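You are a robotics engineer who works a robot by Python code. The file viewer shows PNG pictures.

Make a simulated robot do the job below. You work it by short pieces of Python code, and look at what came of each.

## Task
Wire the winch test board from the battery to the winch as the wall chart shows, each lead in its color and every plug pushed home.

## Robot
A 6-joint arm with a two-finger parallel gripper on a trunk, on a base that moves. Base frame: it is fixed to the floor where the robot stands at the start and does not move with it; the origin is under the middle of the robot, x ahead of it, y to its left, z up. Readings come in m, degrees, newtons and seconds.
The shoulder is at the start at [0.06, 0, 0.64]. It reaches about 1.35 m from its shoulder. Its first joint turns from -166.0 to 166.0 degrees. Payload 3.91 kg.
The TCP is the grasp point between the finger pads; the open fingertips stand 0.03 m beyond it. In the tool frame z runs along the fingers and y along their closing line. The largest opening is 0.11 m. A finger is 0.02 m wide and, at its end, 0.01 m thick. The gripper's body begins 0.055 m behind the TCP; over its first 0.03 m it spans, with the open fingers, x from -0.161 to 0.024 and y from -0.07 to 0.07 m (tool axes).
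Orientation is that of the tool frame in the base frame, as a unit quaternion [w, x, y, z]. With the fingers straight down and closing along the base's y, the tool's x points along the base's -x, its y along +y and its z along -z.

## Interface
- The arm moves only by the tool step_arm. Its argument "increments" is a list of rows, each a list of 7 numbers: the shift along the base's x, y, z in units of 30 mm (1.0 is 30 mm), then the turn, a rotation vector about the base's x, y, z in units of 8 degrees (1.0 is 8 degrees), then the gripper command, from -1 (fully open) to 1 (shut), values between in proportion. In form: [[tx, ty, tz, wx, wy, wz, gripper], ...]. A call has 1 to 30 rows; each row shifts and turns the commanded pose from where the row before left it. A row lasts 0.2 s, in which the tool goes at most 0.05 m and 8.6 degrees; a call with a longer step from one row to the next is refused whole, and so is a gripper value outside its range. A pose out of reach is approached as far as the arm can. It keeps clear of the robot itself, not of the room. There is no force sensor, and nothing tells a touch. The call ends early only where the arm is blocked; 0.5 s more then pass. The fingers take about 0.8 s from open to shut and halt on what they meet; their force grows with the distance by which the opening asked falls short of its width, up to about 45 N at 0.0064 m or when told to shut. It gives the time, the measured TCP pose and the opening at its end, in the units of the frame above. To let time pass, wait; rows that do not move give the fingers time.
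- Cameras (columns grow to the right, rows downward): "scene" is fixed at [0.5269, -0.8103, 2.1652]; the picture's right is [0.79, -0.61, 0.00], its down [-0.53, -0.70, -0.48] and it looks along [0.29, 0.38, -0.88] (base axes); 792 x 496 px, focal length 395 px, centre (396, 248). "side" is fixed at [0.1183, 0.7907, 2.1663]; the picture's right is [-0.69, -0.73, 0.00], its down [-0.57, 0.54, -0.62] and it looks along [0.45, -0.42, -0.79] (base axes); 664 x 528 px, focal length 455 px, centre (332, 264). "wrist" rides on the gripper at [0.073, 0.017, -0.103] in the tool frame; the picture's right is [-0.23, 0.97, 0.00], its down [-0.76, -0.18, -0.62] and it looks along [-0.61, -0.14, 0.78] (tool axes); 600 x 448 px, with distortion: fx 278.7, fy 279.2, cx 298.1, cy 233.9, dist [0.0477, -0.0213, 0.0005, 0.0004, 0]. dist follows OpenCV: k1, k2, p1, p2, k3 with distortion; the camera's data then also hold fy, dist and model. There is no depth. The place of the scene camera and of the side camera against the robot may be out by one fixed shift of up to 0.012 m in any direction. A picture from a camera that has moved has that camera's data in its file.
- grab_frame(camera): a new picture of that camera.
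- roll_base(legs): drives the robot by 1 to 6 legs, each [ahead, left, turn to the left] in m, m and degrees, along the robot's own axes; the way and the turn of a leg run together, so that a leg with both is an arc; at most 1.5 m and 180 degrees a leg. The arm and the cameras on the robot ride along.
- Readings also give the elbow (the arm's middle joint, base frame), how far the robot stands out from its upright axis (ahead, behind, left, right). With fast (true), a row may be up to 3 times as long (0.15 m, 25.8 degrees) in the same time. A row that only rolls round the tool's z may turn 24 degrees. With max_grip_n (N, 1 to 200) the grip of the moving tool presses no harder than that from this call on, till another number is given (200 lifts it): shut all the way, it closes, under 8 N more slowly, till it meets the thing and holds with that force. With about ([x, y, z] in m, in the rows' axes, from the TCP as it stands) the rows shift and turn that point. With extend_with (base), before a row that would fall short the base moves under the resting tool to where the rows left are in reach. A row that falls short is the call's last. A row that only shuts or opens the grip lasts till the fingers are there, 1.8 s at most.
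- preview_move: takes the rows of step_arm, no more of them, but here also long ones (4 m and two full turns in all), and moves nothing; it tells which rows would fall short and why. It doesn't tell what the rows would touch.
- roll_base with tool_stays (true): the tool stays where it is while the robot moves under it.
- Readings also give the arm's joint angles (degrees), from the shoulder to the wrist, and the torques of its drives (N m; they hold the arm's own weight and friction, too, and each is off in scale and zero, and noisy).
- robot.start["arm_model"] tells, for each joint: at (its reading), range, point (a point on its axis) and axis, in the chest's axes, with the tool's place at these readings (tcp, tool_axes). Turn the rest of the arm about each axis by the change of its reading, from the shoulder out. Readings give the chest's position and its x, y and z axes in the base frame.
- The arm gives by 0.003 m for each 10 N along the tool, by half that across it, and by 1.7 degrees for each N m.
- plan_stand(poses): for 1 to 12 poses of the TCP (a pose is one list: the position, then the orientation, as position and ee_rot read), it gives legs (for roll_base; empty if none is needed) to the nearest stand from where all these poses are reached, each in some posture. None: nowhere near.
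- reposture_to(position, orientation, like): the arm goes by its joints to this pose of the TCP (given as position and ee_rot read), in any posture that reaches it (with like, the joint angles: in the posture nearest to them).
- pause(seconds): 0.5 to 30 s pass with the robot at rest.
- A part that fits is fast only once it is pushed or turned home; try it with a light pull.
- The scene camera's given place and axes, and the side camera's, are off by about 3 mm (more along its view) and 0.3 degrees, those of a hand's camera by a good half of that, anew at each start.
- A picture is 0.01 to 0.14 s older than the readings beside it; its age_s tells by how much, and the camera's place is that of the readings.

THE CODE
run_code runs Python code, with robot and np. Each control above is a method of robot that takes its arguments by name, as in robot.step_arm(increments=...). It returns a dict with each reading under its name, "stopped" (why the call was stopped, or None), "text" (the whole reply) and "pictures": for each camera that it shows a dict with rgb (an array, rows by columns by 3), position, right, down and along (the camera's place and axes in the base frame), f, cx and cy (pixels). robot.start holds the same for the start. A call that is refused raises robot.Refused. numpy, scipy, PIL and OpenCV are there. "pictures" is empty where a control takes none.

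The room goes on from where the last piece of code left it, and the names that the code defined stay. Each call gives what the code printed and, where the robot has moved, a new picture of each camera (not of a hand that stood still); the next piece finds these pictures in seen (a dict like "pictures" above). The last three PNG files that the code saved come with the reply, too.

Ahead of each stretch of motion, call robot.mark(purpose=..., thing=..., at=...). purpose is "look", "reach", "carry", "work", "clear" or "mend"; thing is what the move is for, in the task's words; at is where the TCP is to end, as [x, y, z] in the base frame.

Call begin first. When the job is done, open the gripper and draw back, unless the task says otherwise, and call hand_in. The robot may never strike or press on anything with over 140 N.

Request:
begin()

```text
The code runs in /workdir/runs/start0.
time_s: 0.0
position: [0.3256, -0.4363, 1.1961]
ee_rot: [0.0, -0.001, 1.0, 0.001]
opening: 0.1099
joint angles: [58.7, -5.9, 0.0, 82.9, 0.0, 102.9, -58.7]
joint torques: [-0.39, -19.4, 1.01, -18.28, 0.24, -0.34, 0.28]
elbow: [0.0538, 0.0106, 1.2377]
robot x, y, heading: [0.0002, -0.0007, -0.1]
stands out: [0.489, 0.305, 0.305, 0.506]
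chest position: [0.0627, 0.0006, 0.6399]
chest axes: [[1.0, 0.0, -0.0017], [0.0, 1.0, 0.0013], [0.0017, -0.0013, 1.0]]
at 0 s; pictures: scene, wrist, side
```

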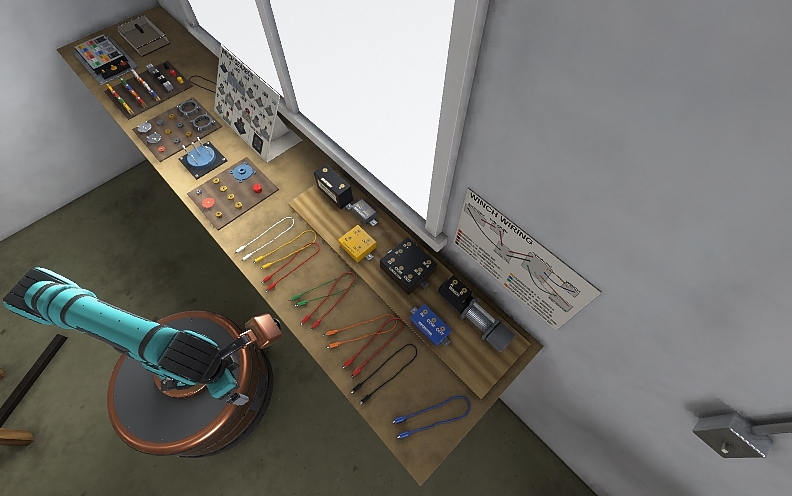

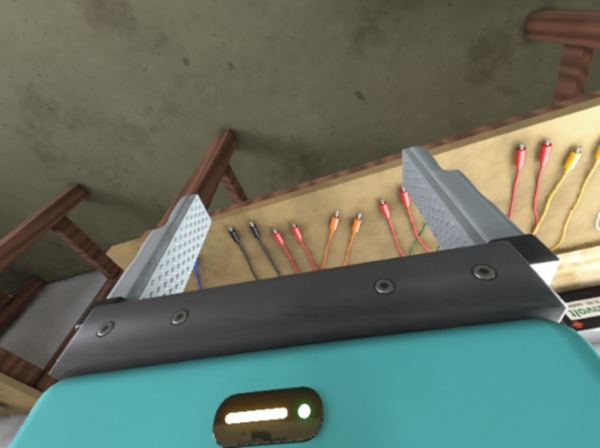

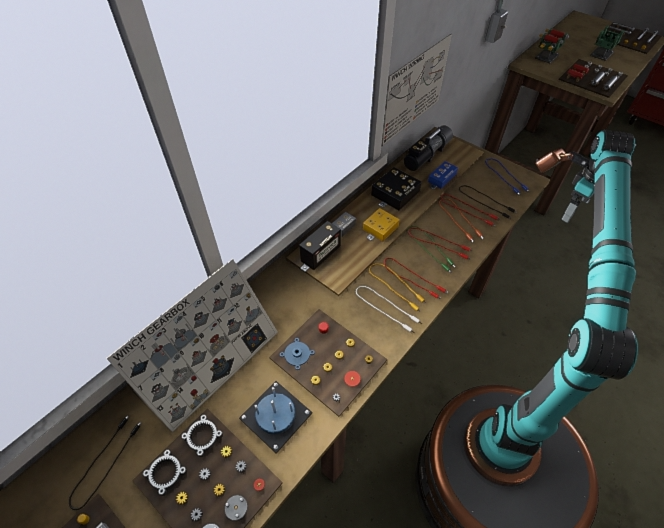

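```python
import numpy as np, cv2
from PIL import Image
s=robot.start
for k,v in s.items():
    if k not in('pictures',): print(k,':',v)
for c,p in s['pictures'].items():
    print(c,{k:v for k,v in p.items() if k!='rgb'},p['rgb'].shape)
def crop(im,box,scale,name):
    x0,y0,x1,y1=box
    I=Image.fromarray(im[y0:y1,x0:x1]).resize((int((x1-x0)*scale),int((y1-y0)*scale)),Image.LANCZOS)
    I.save(name)
P=s['pictures']
crop(P['scene']['rgb'],(440,170,620,340),6,'a.png')
crop(P['scene']['rgb'],(220,150,560,460),4,'b.png')
crop(P['side']['rgb'],(280,20,560,350),4,'c.png')
```

```text
stopped : None
text : time_s: 0.0
position: [0.3256, -0.4363, 1.1961]
ee_rot: [0.0, -0.001, 1.0, 0.001]
opening: 0.1099
joint angles: [58.7, -5.9, 0.0, 82.9, 0.0, 102.9, -58.7]
joint torques: [-0.39, -19.4, 1.01, -18.28, 0.24, -0.34, 0.28]
elbow: [0.0538, 0.0106, 1.2377]
robot x, y, heading: [0.0002, -0.0007, -0.1]
stands out: [0.489, 0.305, 0.305, 0.506]
chest position: [0.0627, 0.0006, 0.6399]
chest axes: [[1.0, 0.0, -0.0017], [0.0, 1.0, 0.0013], [0.0017, -0.0013, 1.0]]
time_s : 0.0
position : [0.3256, -0.4363, 1.1961]
ee_rot : [0.0, -0.001, 1.0, 0.001]
opening : 0.1099
joint angles : [58.7, -5.9, 0.0, 82.9, 0.0, 102.9, -58.7]
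joint torques : [-0.39, -19.4, 1.01, -18.28, 0.24, -0.34, 0.28]
elbow : [0.0538, 0.0106, 1.2377]
robot x, y, heading : [0.0002, -0.0007, -0.1]
stands out : [0.489, 0.305, 0.305, 0.506]
chest position : [0.0627, 0.0006, 0.6399]
chest axes : [[1.0, 0.0, -0.0017], [0.0, 1.0, 0.0013], [0.0017, -0.0013, 1.0]]
arm_model : {'at': [58.72, -5.92, 0.0, 82.94, 0.03, 102.94, -58.72], 'range': [[-164.0, 164.0], [-84.0, 118.0], [0.0, 0.0], [2.0, 147.0], [-164.0, 164.0], [-115.0, 115.0], [-172.0, 172.0]], 'point': [[-0.0008, 0.0006, -0.1494], [-0.0011, 0.0008, 0.0006], [-0.0109, 0.0167, 0.1775], [-0.01, 0.0145, 0.595], [0.0731, -0.1224, 0.6797], [0.2612, -0.4322, 0.7639], [0.2613, -0.4323, 0.6939]], 'axis': [[0.0017, -0.0013, -1.0], [0.8547, 0.5192, 0.0008], [0.0, 0.0, 0.0], [0.8547, 0.5192, 0.0008], [0.5055, -0.8326, 0.2264], [0.8546, 0.5193, 0.0013], [0.0024, -0.0016, -1.0]], 'slides': [False, False, False, False, False, False, False], 'tcp': [0.2617, -0.4325, 0.5589], 'tool_axes': [[-1.0, 0.0, -0.0024], [0.0, 1.0, -0.0016], [0.0024, -0.0016, -1.0]]}
scene {'position': array([ 0.5269, -0.8103,  2.1652]), 'right': array([ 0.7944, -0.6074,  0.    ]), 'down': array([-0.5338, -0.6981, -0.4772]), 'along': array([ 0.2898,  0.3791, -0.8788]), 'f': 394.7, 'cx': 396.0, 'cy': 248.0, 'age_s': 0.081} (496, 792, 3)
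wrist {'position': array([ 0.2524, -0.4189,  1.2987]), 'right': array([2.273e-01, 9.738e-01, 5.000e-04]), 'down': array([ 0.7625, -0.1783,  0.622 ]), 'along': array([ 0.6057, -0.141 , -0.783 ]), 'f': 278.7, 'cx': 298.1, 'cy': 233.9, 'fy': 279.2, 'dist': array([ 0.0477, -0.0213,  0.0005,  0.0004,  0.    ]), 'model': 'radial', 'age_s': 0.107} (448, 600, 3)
side {'position': array([0.1183, 0.7907, 2.1663]), 'right': array([-0.686 , -0.7276,  0.    ]), 'down': array([-0.5728,  0.54  , -0.6167]), 'along': array([ 0.4487, -0.423 , -0.7872]), 'f': 455.0, 'cx': 332.0, 'cy': 264.0, 'age_s': 0.113} (528, 664, 3)
at 0 s; pictures: a.png, b.png, c.png
```

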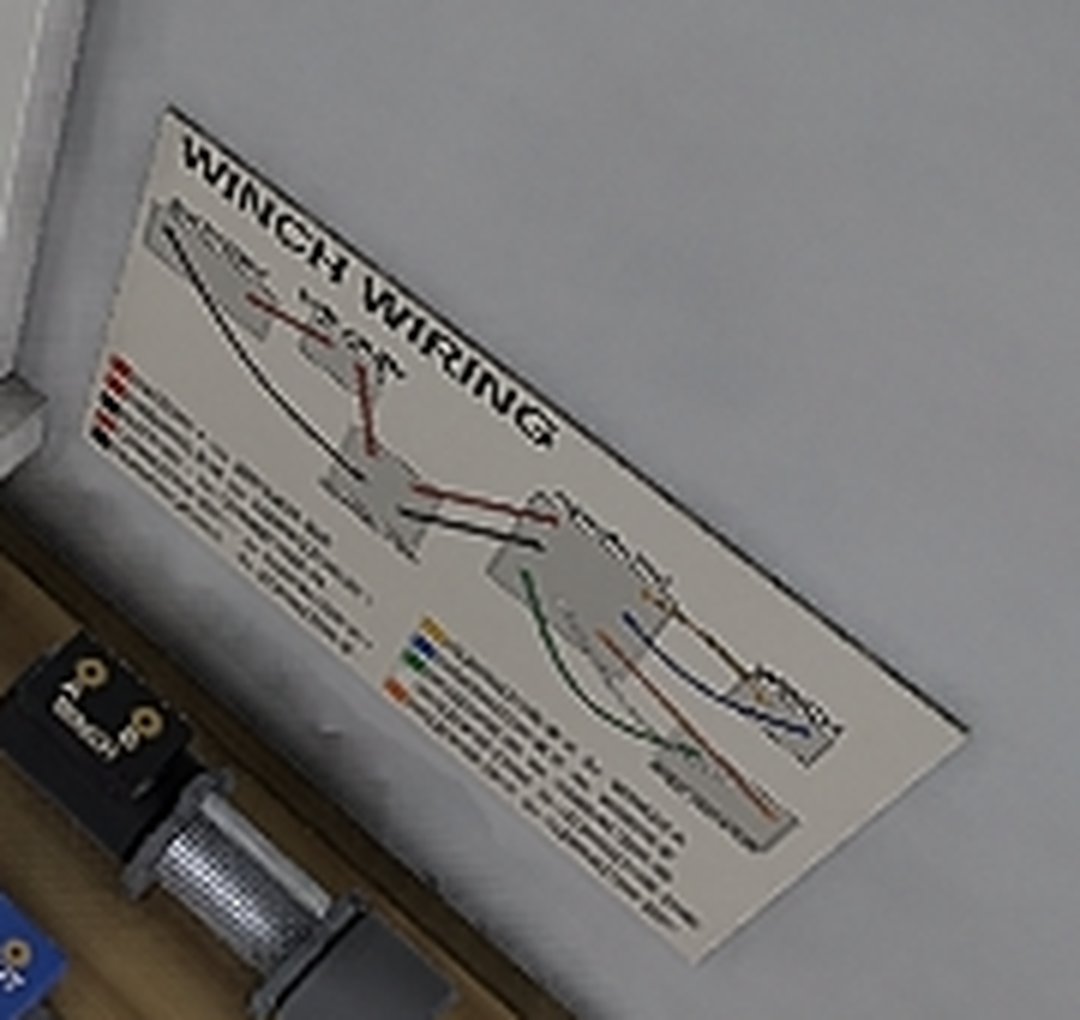

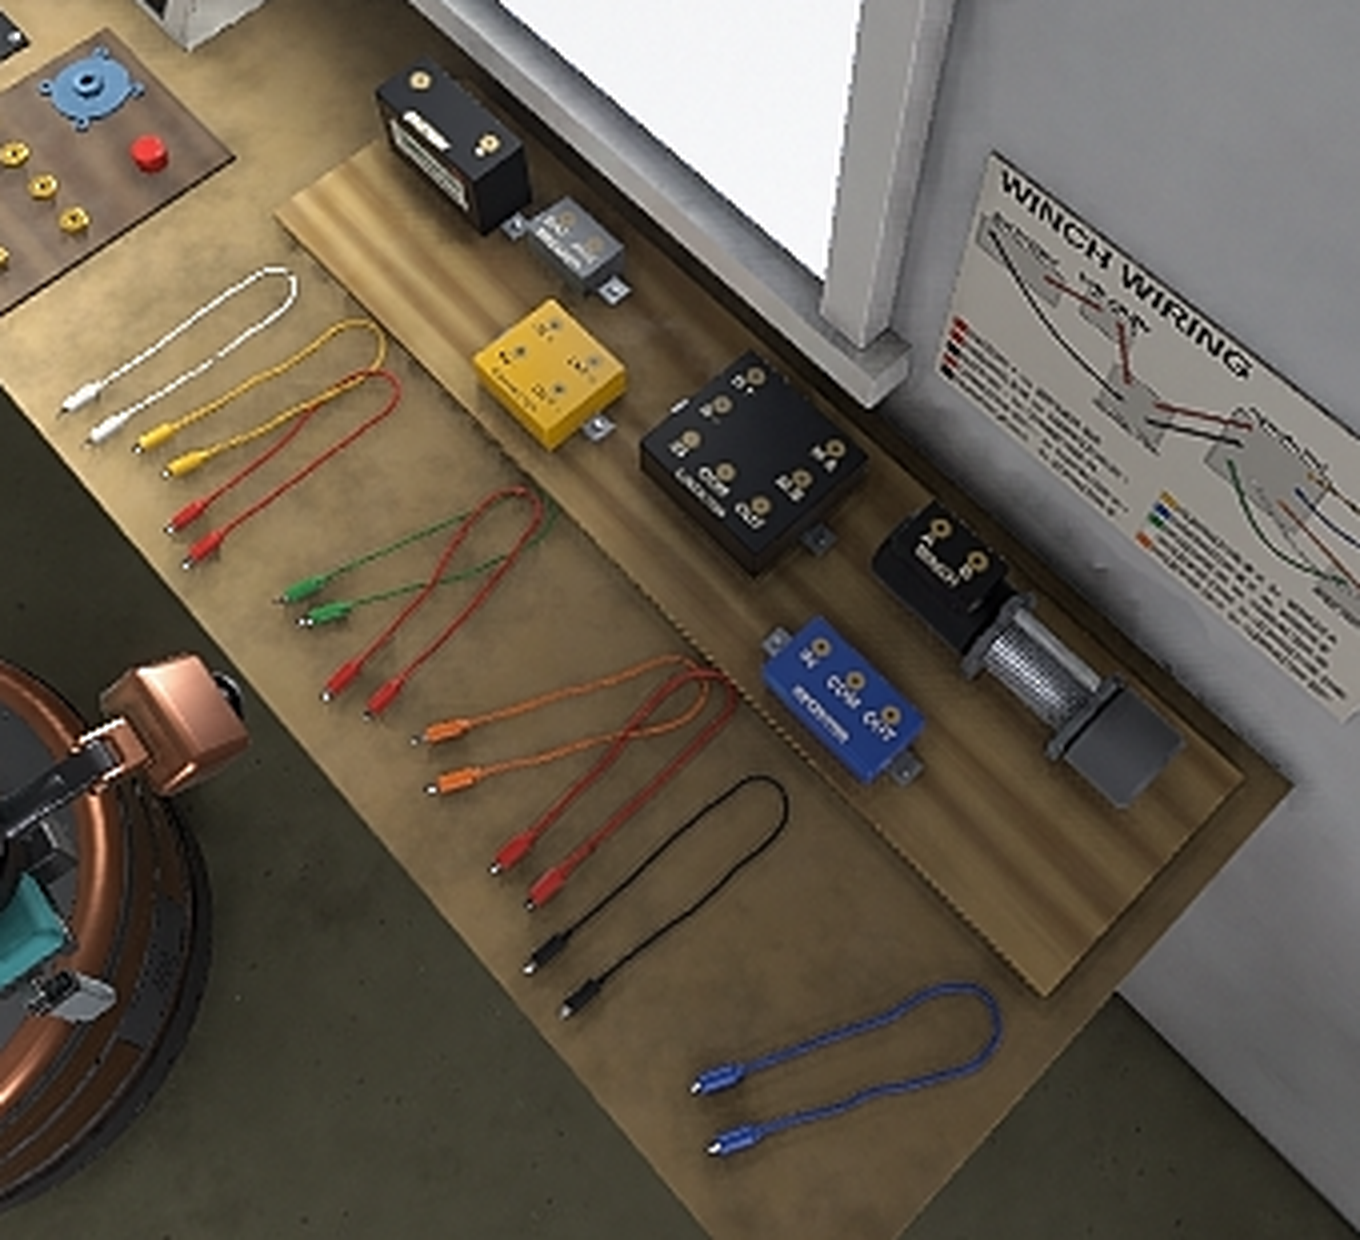

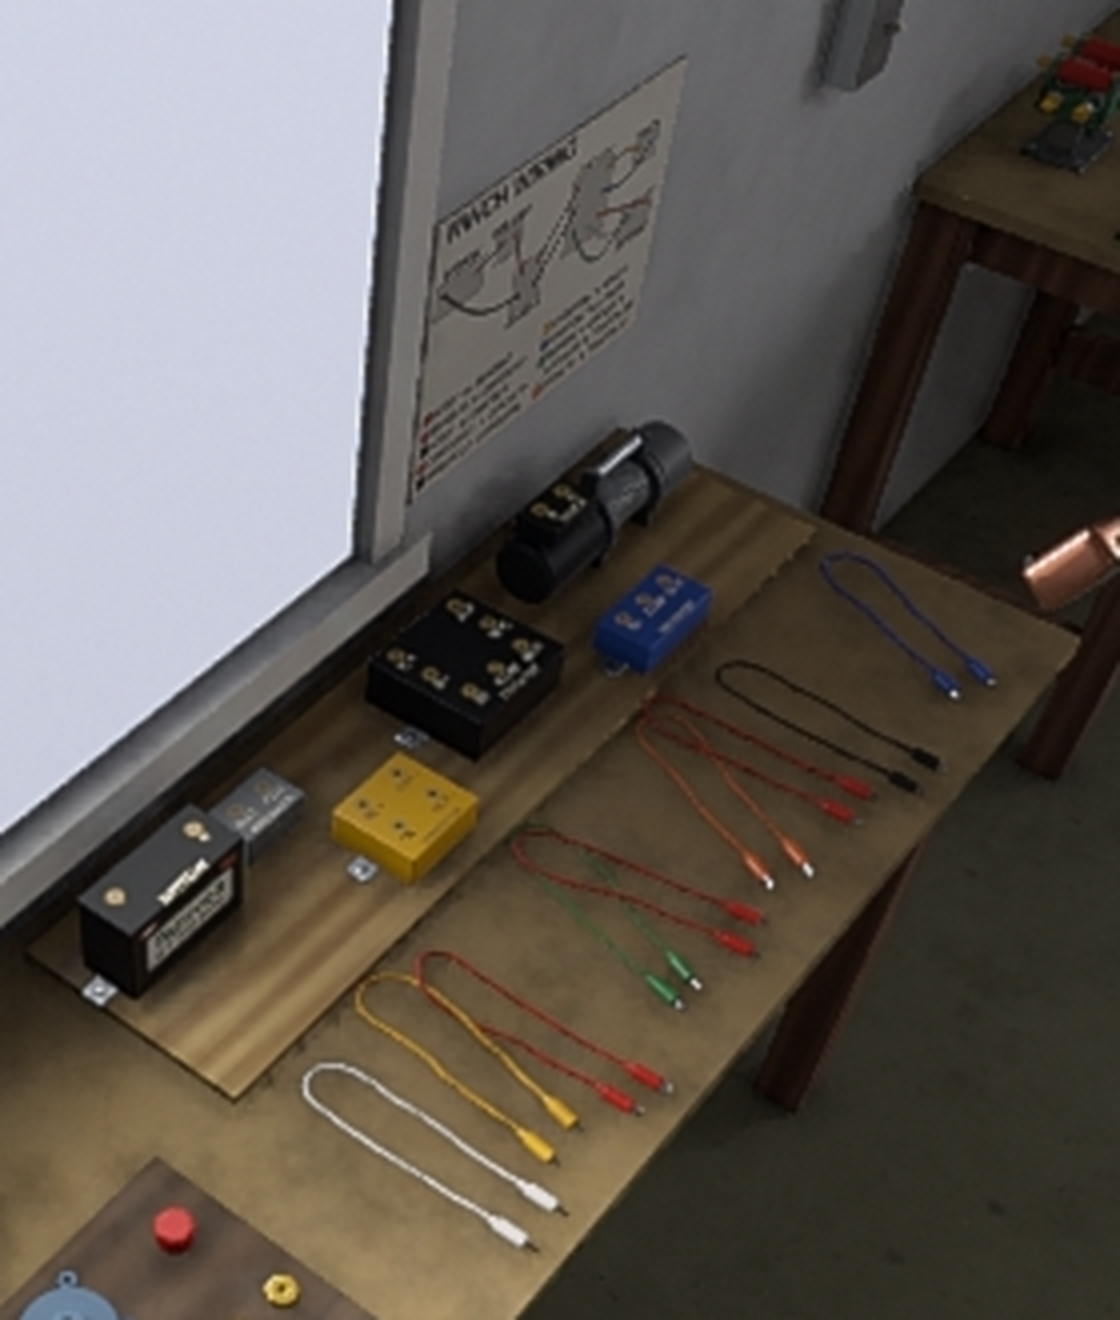

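```python
def ray(p,u,v):
    if 'dist' in p:
        K=np.array([[p['f'],0,p['cx']],[0,p['fy'],p['cy']],[0,0,1]])
        x,y=cv2.undistortPoints(np.array([[[u,v]]],float),K,np.array(p['dist']))[0,0]
    else:
        x,y=(u-p['cx'])/p['f'],(v-p['cy'])/p['f']
    d=p['along']+x*p['right']+y*p['down']
    return np.array(p['position']),d/np.linalg.norm(d)
def proj(p,X):
    X=np.atleast_2d(np.array(X,float))-p['position']
    x=X@p['right']/(X@p['along']);y=X@p['down']/(X@p['along'])
    if 'dist' in p:
        k1,k2,p1,p2,k3=p['dist'];r2=x*x+y*y;R=1+k1*r2+k2*r2*r2+k3*r2**3
        xd=x*R+2*p1*x*y+p2*(r2+2*x*x);yd=y*R+p1*(r2+2*y*y)+2*p2*x*y
        return np.c_[p['f']*xd+p['cx'],p['fy']*yd+p['cy']]
    return np.c_[p['f']*x+p['cx'],p['f']*y+p['cy']]
def tri(obs):
    A=np.zeros((3,3));b=np.zeros(3);rs=[]
    for p,u,v in obs:
        o,d=ray(p,u,v);M=np.eye(3)-np.outer(d,d);A+=M;b+=M@o;rs.append((o,M))
    X=np.linalg.solve(A,b)
    return X,[round(float(np.linalg.norm(M@(X-o)))*1000,1) for o,M in rs]
def onz(p,u,v,z):
    o,d=ray(p,u,v);return o+d*(z-o[2])/d[2]
np.set_printoptions(precision=4,suppress=True,linewidth=160)
S0,D0,W0=P['scene'],P['side'],P['wrist']
sb=lambda x,y:(220+x/4,150+y/4)
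sc=lambda x,y:(280+x/4,20+y/4)
pairs={'bat-':((420,80),(114,896)),'bat+':((489,143),(194,829)),'brk bat':((566,216),(238,811)),'brk aux':((594,245),(266,790)),
'in+':((555,325),(362,805)),'in-':((519,352),(398,829)),'out+':((594,363),(398,772)),'out-':((559,388),(431,793)),
'B+':((755,376),(399,656)),'B-':((722,405),(433,675)),'IN':((690,440),(472,692)),'COM':((724,471),(498,668)),'OUT':((759,505),(523,646)),'MA':((835,449),(457,605)),'MB':((800,480),(490,623)),
'wA':((939,527),(540,510)),'wB':((976,560),(564,491)),'rIN':((821,648),(624,619)),'rCOM':((855,681),(644,600)),'rOUT':((891,714),(665,582)),
'board c1':((274,214),(234,1100)),'board c2':((1045,995),(818,525)),'white1':((65,408),(535,1248)),'white2':((88,440),(566,1213)),'blue1':((695,1088),(954,694)),'blue2':((712,1148),(992,682)),
'chartTL':((992,152),(437,222))}
for k,(a,b) in pairs.items():
    print(k,*tri([(S0,*sb(*a)),(D0,*sc(*b))]))
sa=lambda x,y:(440+x/6,170+y/6)
for a,b in [((168,105),(437,222)),((970,733),(687,57)),((695,965),(634,322)),((80,440),(408,503))]:
    print(tri([(S0,*sa(*a)),(D0,*sc(*b))]))
crop(D0['rgb'],(30,380,230,528),6,'a.png')
crop(S0['rgb'],(50,0,310,240),5,'b.png')
crop(W0['rgb'],(0,0,600,448),2.2,'c.png')
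```

```text
bat- [0.9156 0.1466 0.9696] [4.0, 4.0]
bat+ [0.926  0.0427 0.9695] [3.6, 3.6]
brk bat [ 0.9528 -0.0371  0.9153] [2.2, 2.2]
brk aux [ 0.9566 -0.0781  0.9112] [2.5, 2.5]
in+ [ 0.8773 -0.1289  0.9133] [4.1, 4.1]
in- [ 0.8344 -0.1321  0.912 ] [3.6, 3.6]
out+ [ 0.8825 -0.1843  0.9147] [4.5, 4.5]
out- [ 0.842  -0.1865  0.9151] [4.3, 4.3]
B+ [ 0.9837 -0.291   0.9303] [3.3, 3.3]
B- [ 0.9424 -0.2961  0.9294] [3.2, 3.2]
IN [ 0.8994 -0.3062  0.9291] [3.7, 3.7]
COM [ 0.9037 -0.3491  0.9312] [3.4, 3.4]
OUT [ 0.9082 -0.3925  0.9305] [3.5, 3.5]
MA [ 0.9947 -0.3906  0.9304] [4.0, 4.0]
MB [ 0.9526 -0.3948  0.9299] [4.9, 4.9]
wA [ 0.9978 -0.5142  0.9821] [4.5, 4.5]
wB [ 1.0007 -0.5548  0.9839] [3.7, 3.7]
rIN [ 0.8752 -0.5191  0.9108] [4.4, 4.4]
rCOM [ 0.8796 -0.558   0.9106] [4.6, 4.6]
rOUT [ 0.884  -0.5975  0.9102] [3.4, 3.4]
board c1 [0.74   0.1702 0.8695] [3.4, 3.4]
board c2 [ 0.8438 -0.8317  0.8807] [5.2, 5.2]
white1 [0.472  0.0942 0.8713] [0.5, 0.5]
white2 [0.4747 0.0509 0.8721] [0.4, 0.4]
blue1 [ 0.5925 -0.7197  0.8695] [6.4, 6.4]
blue2 [ 0.5761 -0.7604  0.8723] [4.7, 4.7]
chartTL [ 1.0858 -0.4066  1.3016] [5.4, 5.4]
(array([ 1.0858, -0.406 ,  1.3023]), [4.8, 4.8])
(array([ 1.1296, -0.824 ,  1.2988]), [3.4, 3.4])
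(array([ 1.1258, -0.8248,  1.0041]), [6.0, 6.0])
(array([ 1.0844, -0.4076,  0.9969]), [6.4, 6.4])
at 0 s; pictures: a.png, b.png, c.png
```

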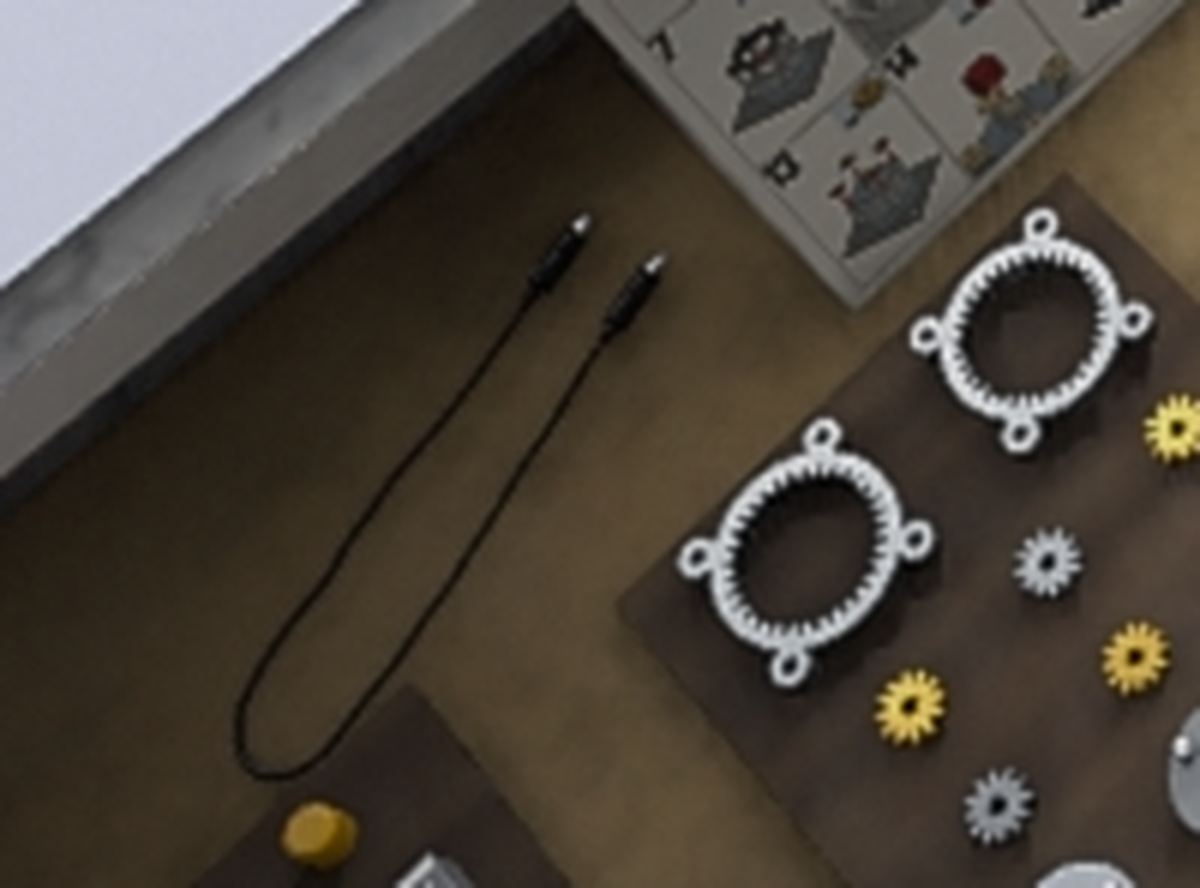

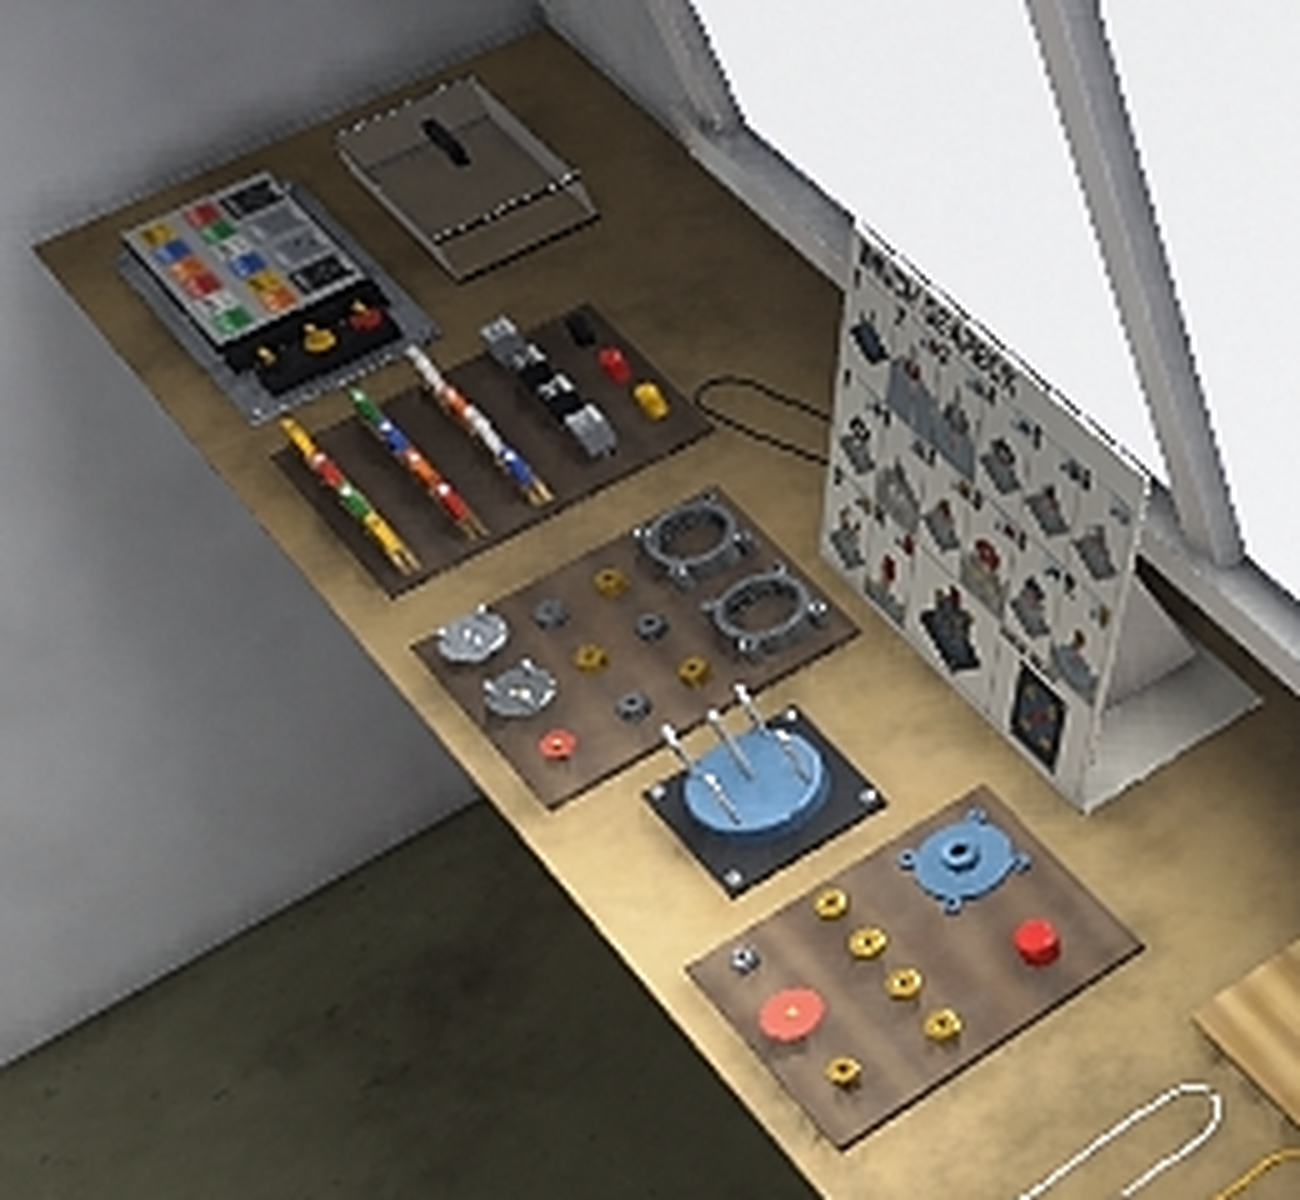

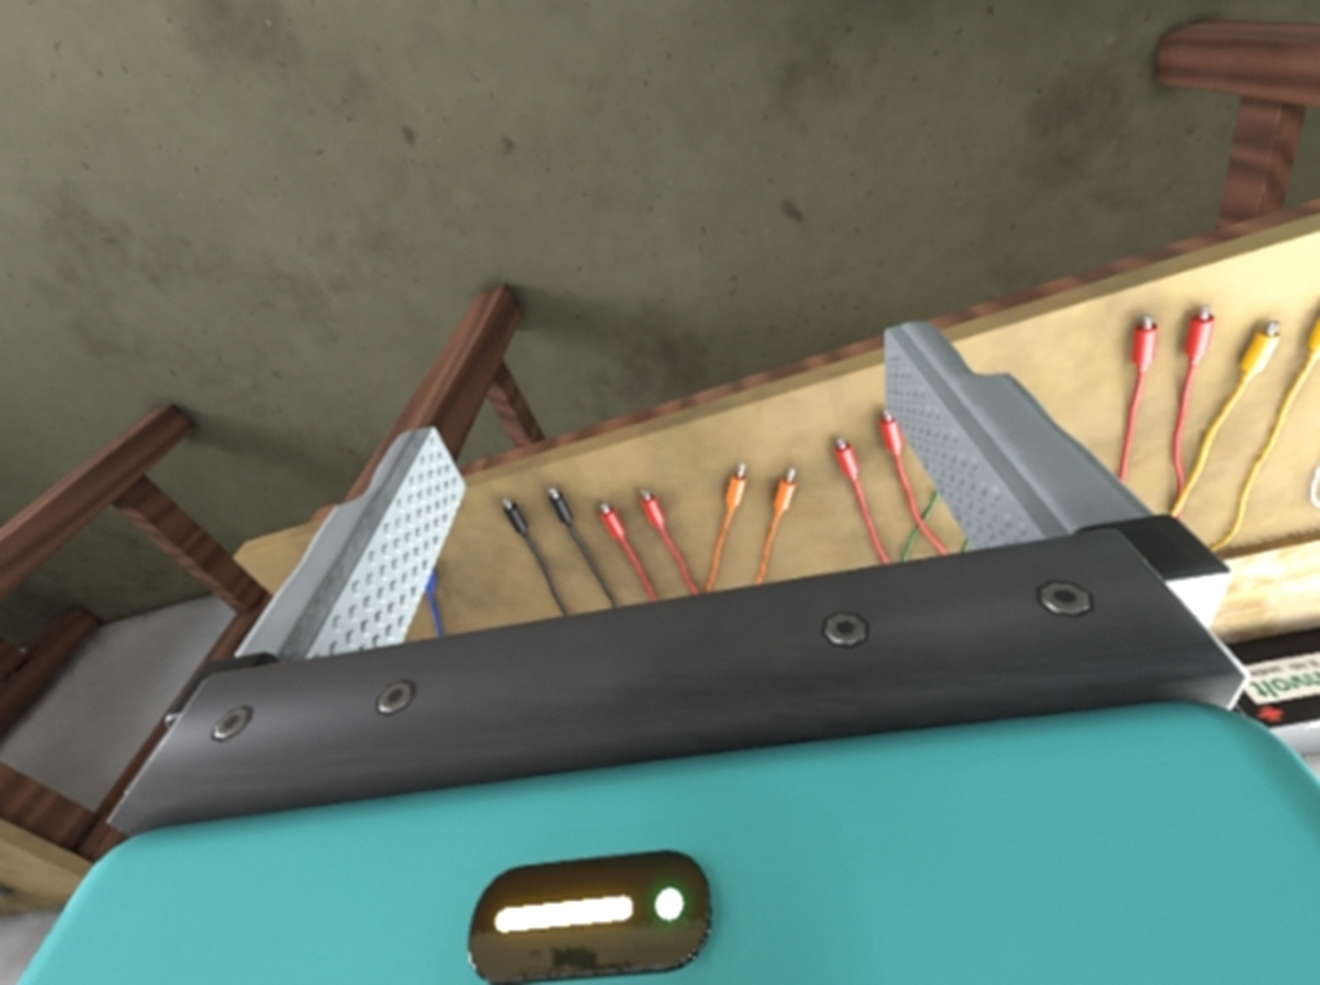

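```python
from scipy.spatial.transform import Rotation as Rot
def q2R(q): return Rot.from_quat([q[1],q[2],q[3],q[0]]).as_matrix()
def R2q(R):
    x,y,z,w=Rot.from_matrix(R).as_quat();return [w,x,y,z]
def zoom(p,box,scale,pts=None,lines=None,gamma=1.0):
    x0,y0,x1,y1=box
    im=p['rgb']
    M=np.array([[scale,0,-(x0)*scale],[0,scale,-(y0)*scale]],float)
    I=cv2.warpAffine(im,M,(int((x1-x0)*scale),int((y1-y0)*scale)),flags=cv2.INTER_CUBIC)
    if gamma!=1: I=(255*(I/255.)**gamma).astype(np.uint8)
    I=np.ascontiguousarray(I)
    if pts is not None:
        for uv in proj(p,pts):
            c=((uv-[x0,y0])*scale)
            if np.all(np.abs(c)<1e5): cv2.drawMarker(I,(int(round(c[0])),int(round(c[1]))),(0,255,255),cv2.MARKER_CROSS,9,1)
    if lines is not None:
        for L in lines:
            c=((proj(p,L)-[x0,y0])*scale).round().astype(np.int32)
            cv2.polylines(I,[c],False,(255,0,255),1,cv2.LINE_AA)
    return I
def save(I,n): Image.fromarray(I).save(n)
T0=np.array(s['position']);R0=q2R(s['ee_rot'])
tp=np.array([[0,0,0],[0,.055,.03],[0,-.055,.03],[.073,.017,-.103],[-.161,0,-.055],[-.161,0,-.085]])@R0.T+T0
box=[np.array([[-.161,-.07,-.055],[.024,-.07,-.055],[.024,.07,-.055],[-.161,.07,-.055],[-.161,-.07,-.055]])@R0.T+T0]
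save(zoom(S0,(170,300,300,420),9,tp,box,0.7),'a.png')
save(zoom(D0,(520,120,650,240),9,tp,box,0.7),'b.png')
src=np.float32([sa(168,105),sa(970,733),sa(695,965),sa(80,440)])-0.5+1/12
dst=np.float32([[0,0],[1260,0],[1260,900],[0,900]])
H=cv2.getPerspectiveTransform(src,dst)
I=cv2.warpPerspective(S0['rgb'],H,(1260,900),flags=cv2.INTER_LANCZOS4)
save(np.clip((I.astype(float)-30)*1.8,0,255).astype(np.uint8),'c.png')
```

```text
at 0 s; pictures: a.png, b.png, c.png
```

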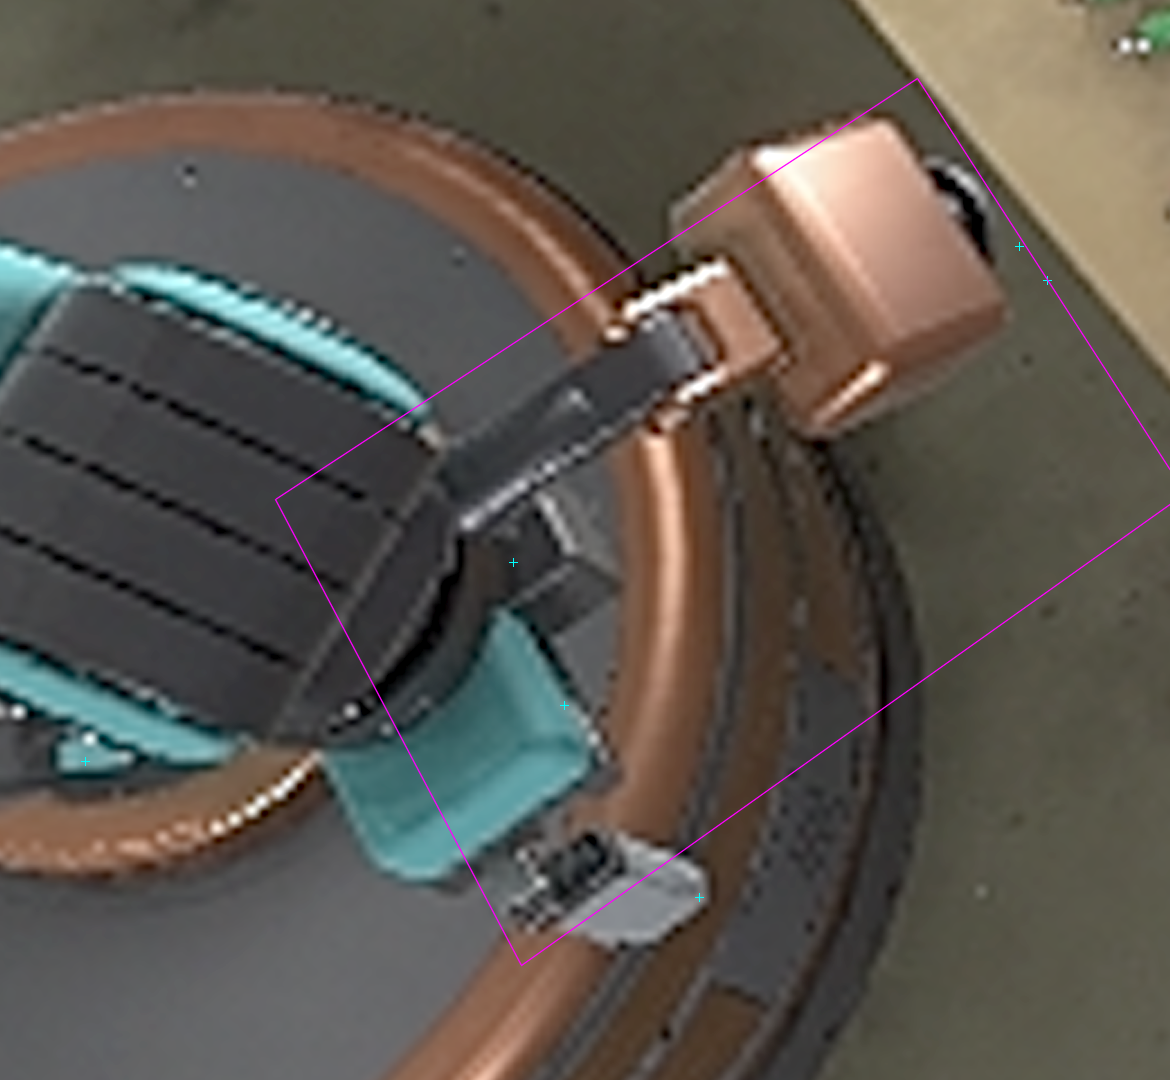

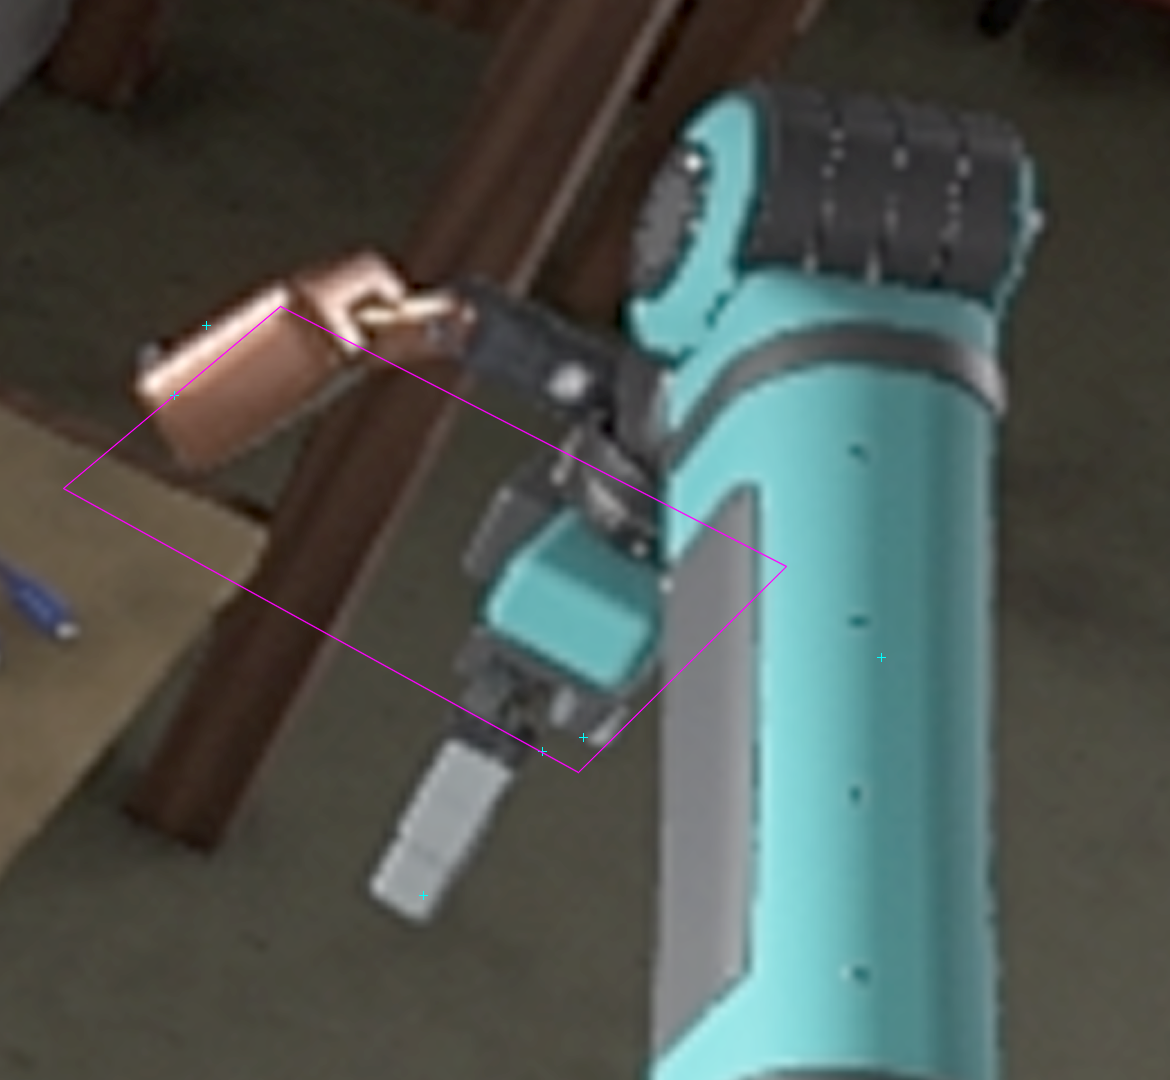

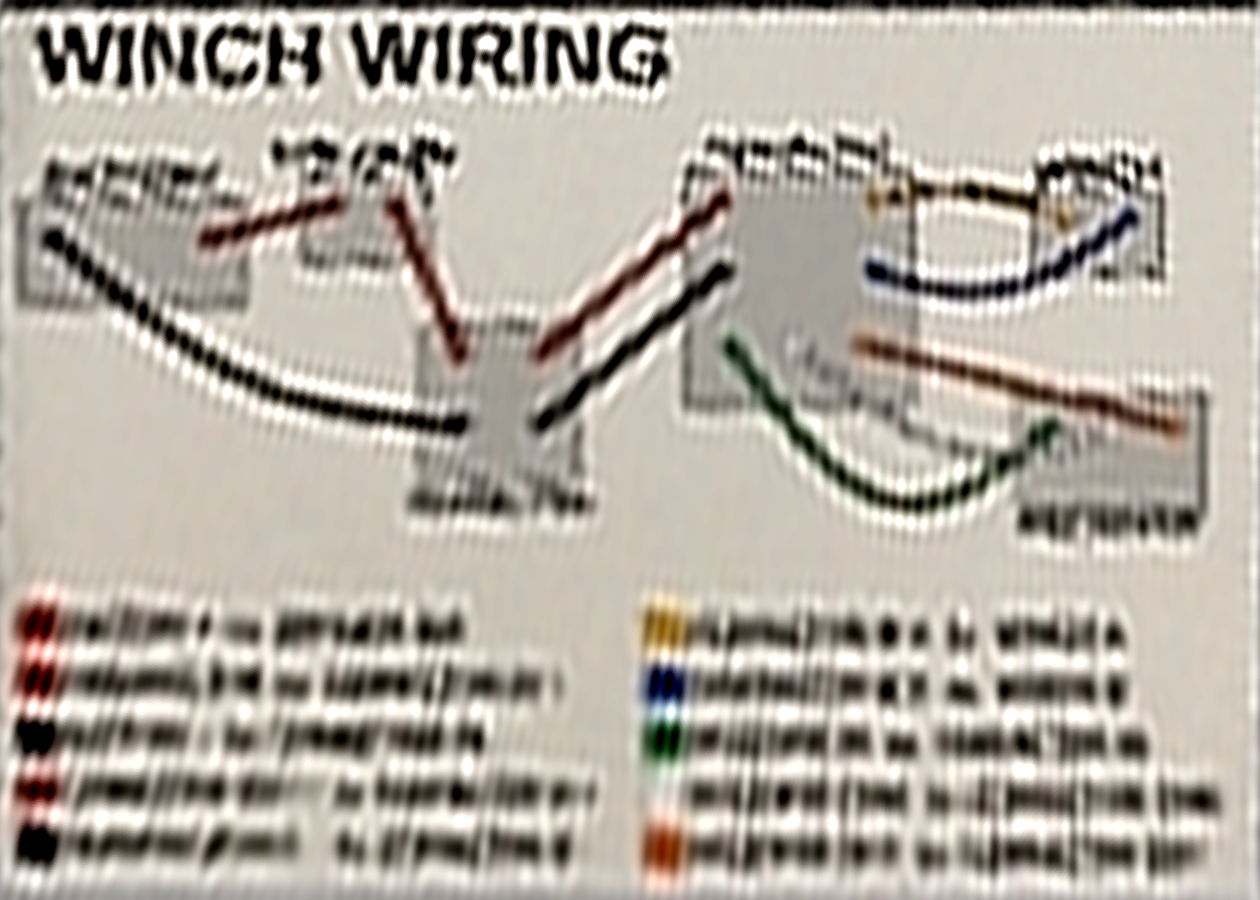

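```python
za=lambda x,y:(170+x/9,300+y/9)
zb=lambda x,y:(520+x/9,120+y/9)
for k,a,b in [('backtop',(755,152),(290,295)),('fronttop',(885,122),(140,390)),('backbot',(672,215),(345,375)),('lens',(965,175),(148,352)),('hinge',(620,335),(440,335)),('brkt end',(730,268),(350,340))]:
    X,e=tri([(S0,*za(*a)),(D0,*zb(*b))]);print(k,R0.T@(X-T0),e)
# arm model
AM=s['arm_model'];idx=[0,1,3,4,5,6]
q_at=np.array(AM['at'])[idx];pts_=np.array(AM['point'])[idx];axs=np.array(AM['axis'])[idx];rng=np.array(AM['range'])[idx]
axs=axs/np.linalg.norm(axs,axis=1)[:,None]
def fk(q,chest=None):
    R=np.eye(3);t=np.zeros(3);J=[];js=[]
    for i in range(6):
        a=R@axs[i];p=R@pts_[i]+t;js.append((p,a))
        Ri=Rot.from_rotvec(a*np.radians(q[i]-q_at[i])).as_matrix()
        R=Ri@R;t=Ri@(t-p)+p
    pos=R@np.array(AM['tcp'])+t;Rt=R@np.array(AM['tool_axes']).T
    return pos,Rt,js
print(fk(q_at)[0]@np.array(s['chest axes'])+s['chest position'])
print(np.linalg.norm(pts_[2]-pts_[1]),np.linalg.norm(pts_[4]-pts_[2]),np.linalg.norm(np.array(AM['tcp'])-pts_[4]))
print(fk([0,0,0,0,0,0]))
import inspect
print([m for m in dir(robot) if not m.startswith('_')])
for m in ['step_arm','preview_move','roll_base','plan_stand','reposture_to','mark','grab_frame','pause']:
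    f=getattr(robot,m)
    try: print(m,inspect.signature(f),f.__doc__)
    except Exception as e: print(m,e)
# top-down rectified views
def topview(p,z,xr,yr,res=0.001):
    xs=np.arange(xr[1],xr[0],-res);ys=np.arange(yr[1],yr[0],-res)
    Y,X=np.meshgrid(ys,xs)
    pts=np.c_[X.ravel(),Y.ravel(),np.full(X.size,z)]
    uv=proj(p,pts).astype(np.float32)
    d=(pts-p['position'])@p['along'];uv[d<=0.01]=-100
    if 'dist' in p:
        rr=np.linalg.norm(pts-p['position'],axis=1);uv[d/rr<0.5]=-100
    return cv2.remap(p['rgb'],uv[:,0].reshape(X.shape),uv[:,1].reshape(X.shape),cv2.INTER_CUBIC)
def grid(I,xr,yr,res,step=0.1):
    I=np.ascontiguousarray(I)
    for x in np.arange(np.ceil(xr[0]/step)*step,xr[1],step):
        r=int(round((xr[1]-x)/res));cv2.line(I,(0,r),(12,r),(0,255,255),1);cv2.putText(I,'%.2f'%x,(14,r+4),0,0.4,(0,255,255),1)
        for y in np.arange(np.ceil(yr[0]/step)*step,yr[1],step):
            c=int(round((yr[1]-y)/res));cv2.drawMarker(I,(c,r),(0,255,255),cv2.MARKER_CROSS,5,1)
    for y in np.arange(np.ceil(yr[0]/step)*step,yr[1],step):
        c=int(round((yr[1]-y)/res));cv2.line(I,(c,0),(c,12),(0,255,255),1);cv2.putText(I,'%.2f'%y,(c-16,24),0,0.4,(0,255,255),1)
    return I
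xr=(0.38,1.15);yr=(-0.95,0.35)
save(grid(topview(S0,0.872,xr,yr,0.0009),xr,yr,0.0009),'a.png')
xr2=(0.25,1.1);yr2=(0.0,1.3)
save(grid(topview(D0,0.872,xr2,yr2,0.0009),xr2,yr2,0.0009),'b.png')
```

```text
backtop [-0.1265  0.0385 -0.1366] [2.5, 2.5]
fronttop [-0.1534  0.0496 -0.0879] [3.5, 3.5]
backbot [-0.1002  0.0428 -0.123 ] [1.2, 1.2]
lens [-0.163   0.026  -0.0847] [3.8, 3.8]
hinge [-0.0818  0.0187 -0.135 ] [4.9, 4.9]
brkt end [-0.1069  0.0233 -0.1216] [3.0, 3.0]
[ 0.3254 -0.4326  1.1978]
0.5946244697285842 0.5491971777057854 0.20500082926661548
(array([-0.0033,  0.0024,  1.3457]), array([[ 1.    , -0.    , -0.0016],
       [ 0.    ,  1.    ,  0.0012],
       [ 0.0016, -0.0012,  1.    ]]), [(array([-0.0008,  0.0006, -0.1494]), array([ 0.0017, -0.0013, -1.    ])), (array([-0.0011,  0.0008,  0.0006]), array([ 0.0001,  1.    , -0.0013])), (array([0.0442, 0.0015, 0.5935]), array([ 0.0001,  1.    , -0.0013])), (array([-0.0024,  0.0017,  0.7686]), array([-0.0015,  0.0012,  1.    ])), (array([-0.0029,  0.0022,  1.1407]), array([ 0.0001,  1.    , -0.0013])), (array([-0.003 ,  0.0022,  1.2107]), array([-0.0016,  0.0012,  1.    ]))])
['Refused', 'start']
step_arm (**given) None
preview_move (**given) None
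roll_base (**given) None
plan_stand (**given) None
reposture_to (**given) None
mark (**given) None
grab_frame (**given) None
pause (**given) None
at 0 s; pictures: a.png, b.png
```

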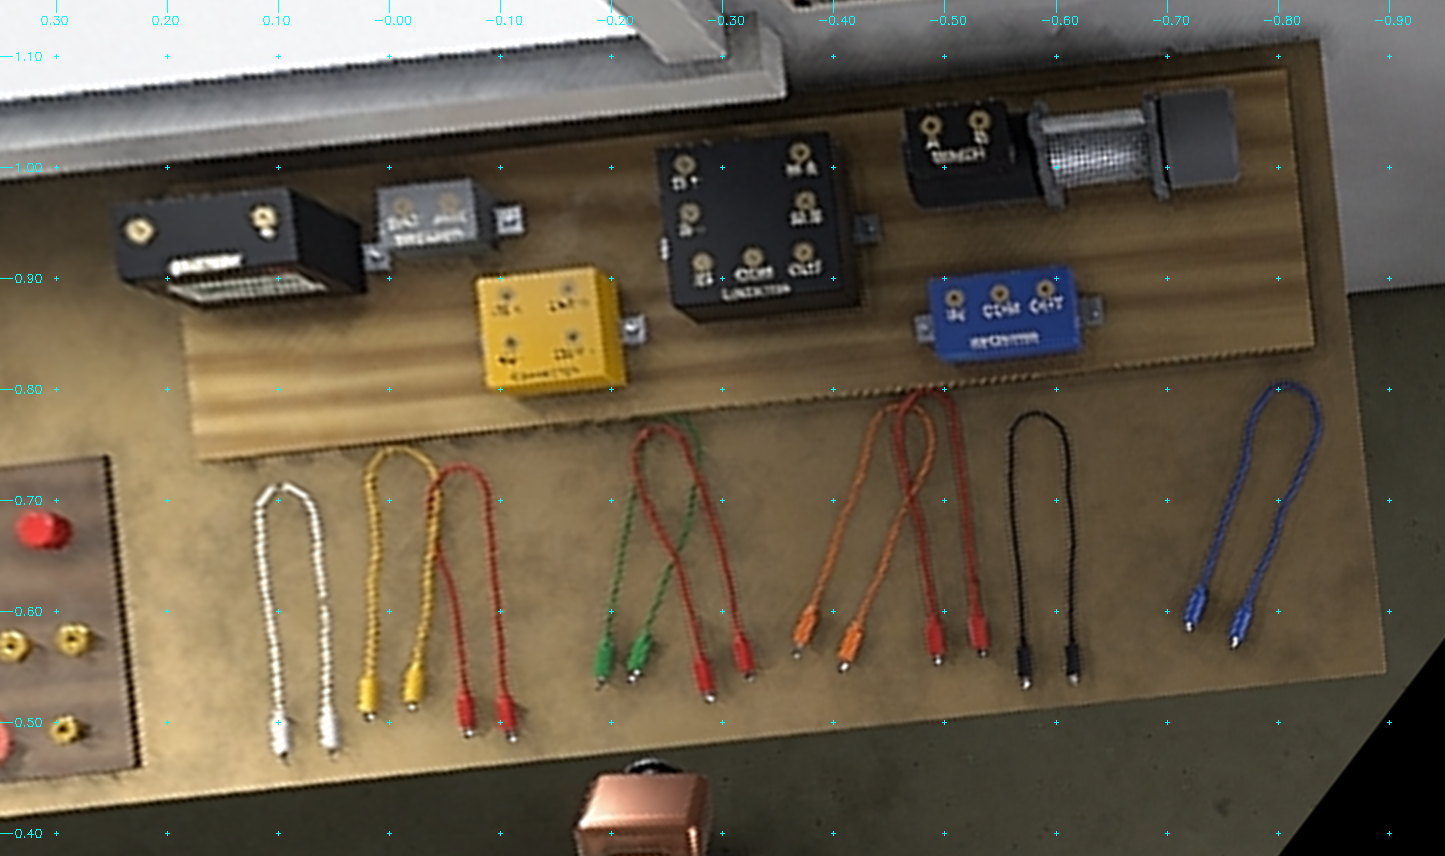

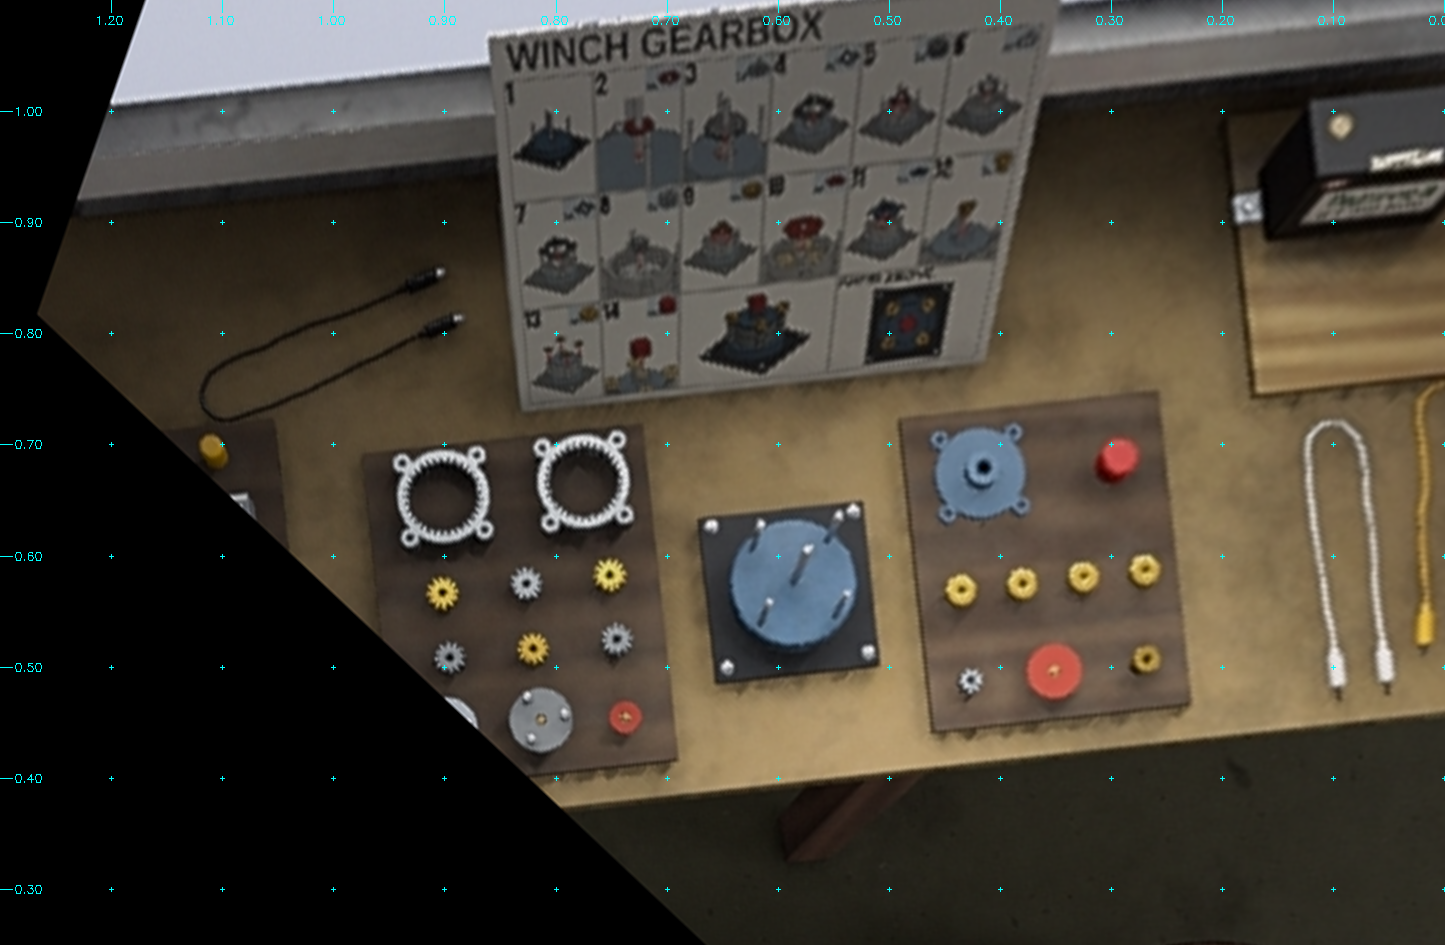

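```python
def toolpts(T,R,pts): return np.array(pts,float)@R.T+T
L=[]
for sgn in(1,-1):
    y=sgn*0.055
    L.append(toolpts(T0,R0,[[.01,y,-.04],[.01,y,.03],[-.01,y,.03],[-.01,y,-.04]]))
    L.append(toolpts(T0,R0,[[.01,y,.03],[.01,y+sgn*.01,.03],[.01,y+sgn*.01,.0]]))
A=zoom(W0,(130,170,250,290),6,None,L);B=zoom(W0,(380,130,500,250),6,None,L)
save(np.hstack([A,B]),'a.png')
save(zoom(W0,(490,120,600,220),12),'b.png')
save(zoom(W0,(215,180,425,290),7),'c.png')
print('cam in tool',R0.T@(W0['position']-T0),R0.T@W0['right'],R0.T@W0['down'],R0.T@W0['along'])
for uv in [(330,478),(474,297),(540,212)]: print(onz(D0,*uv,0))
for uv in [(228,131),(530,22),(80,185)]: print(onz(W0,*uv,0))
```

```text
cam in tool [ 0.0732  0.0178 -0.1026] [-0.2292  0.9733  0.0014] [-0.7621 -0.1786 -0.6224] [-0.6054 -0.1438  0.7827]
[0.4849 0.4572 0.    ]
[ 0.621  -0.8001  0.    ]
[ 0.7245 -1.6797  0.    ]
[ 0.5995 -0.8287  0.    ]
[0.4882 0.396  0.    ]
[ 0.6904 -1.6694  0.    ]
at 0 s; pictures: a.png, b.png, c.png
```

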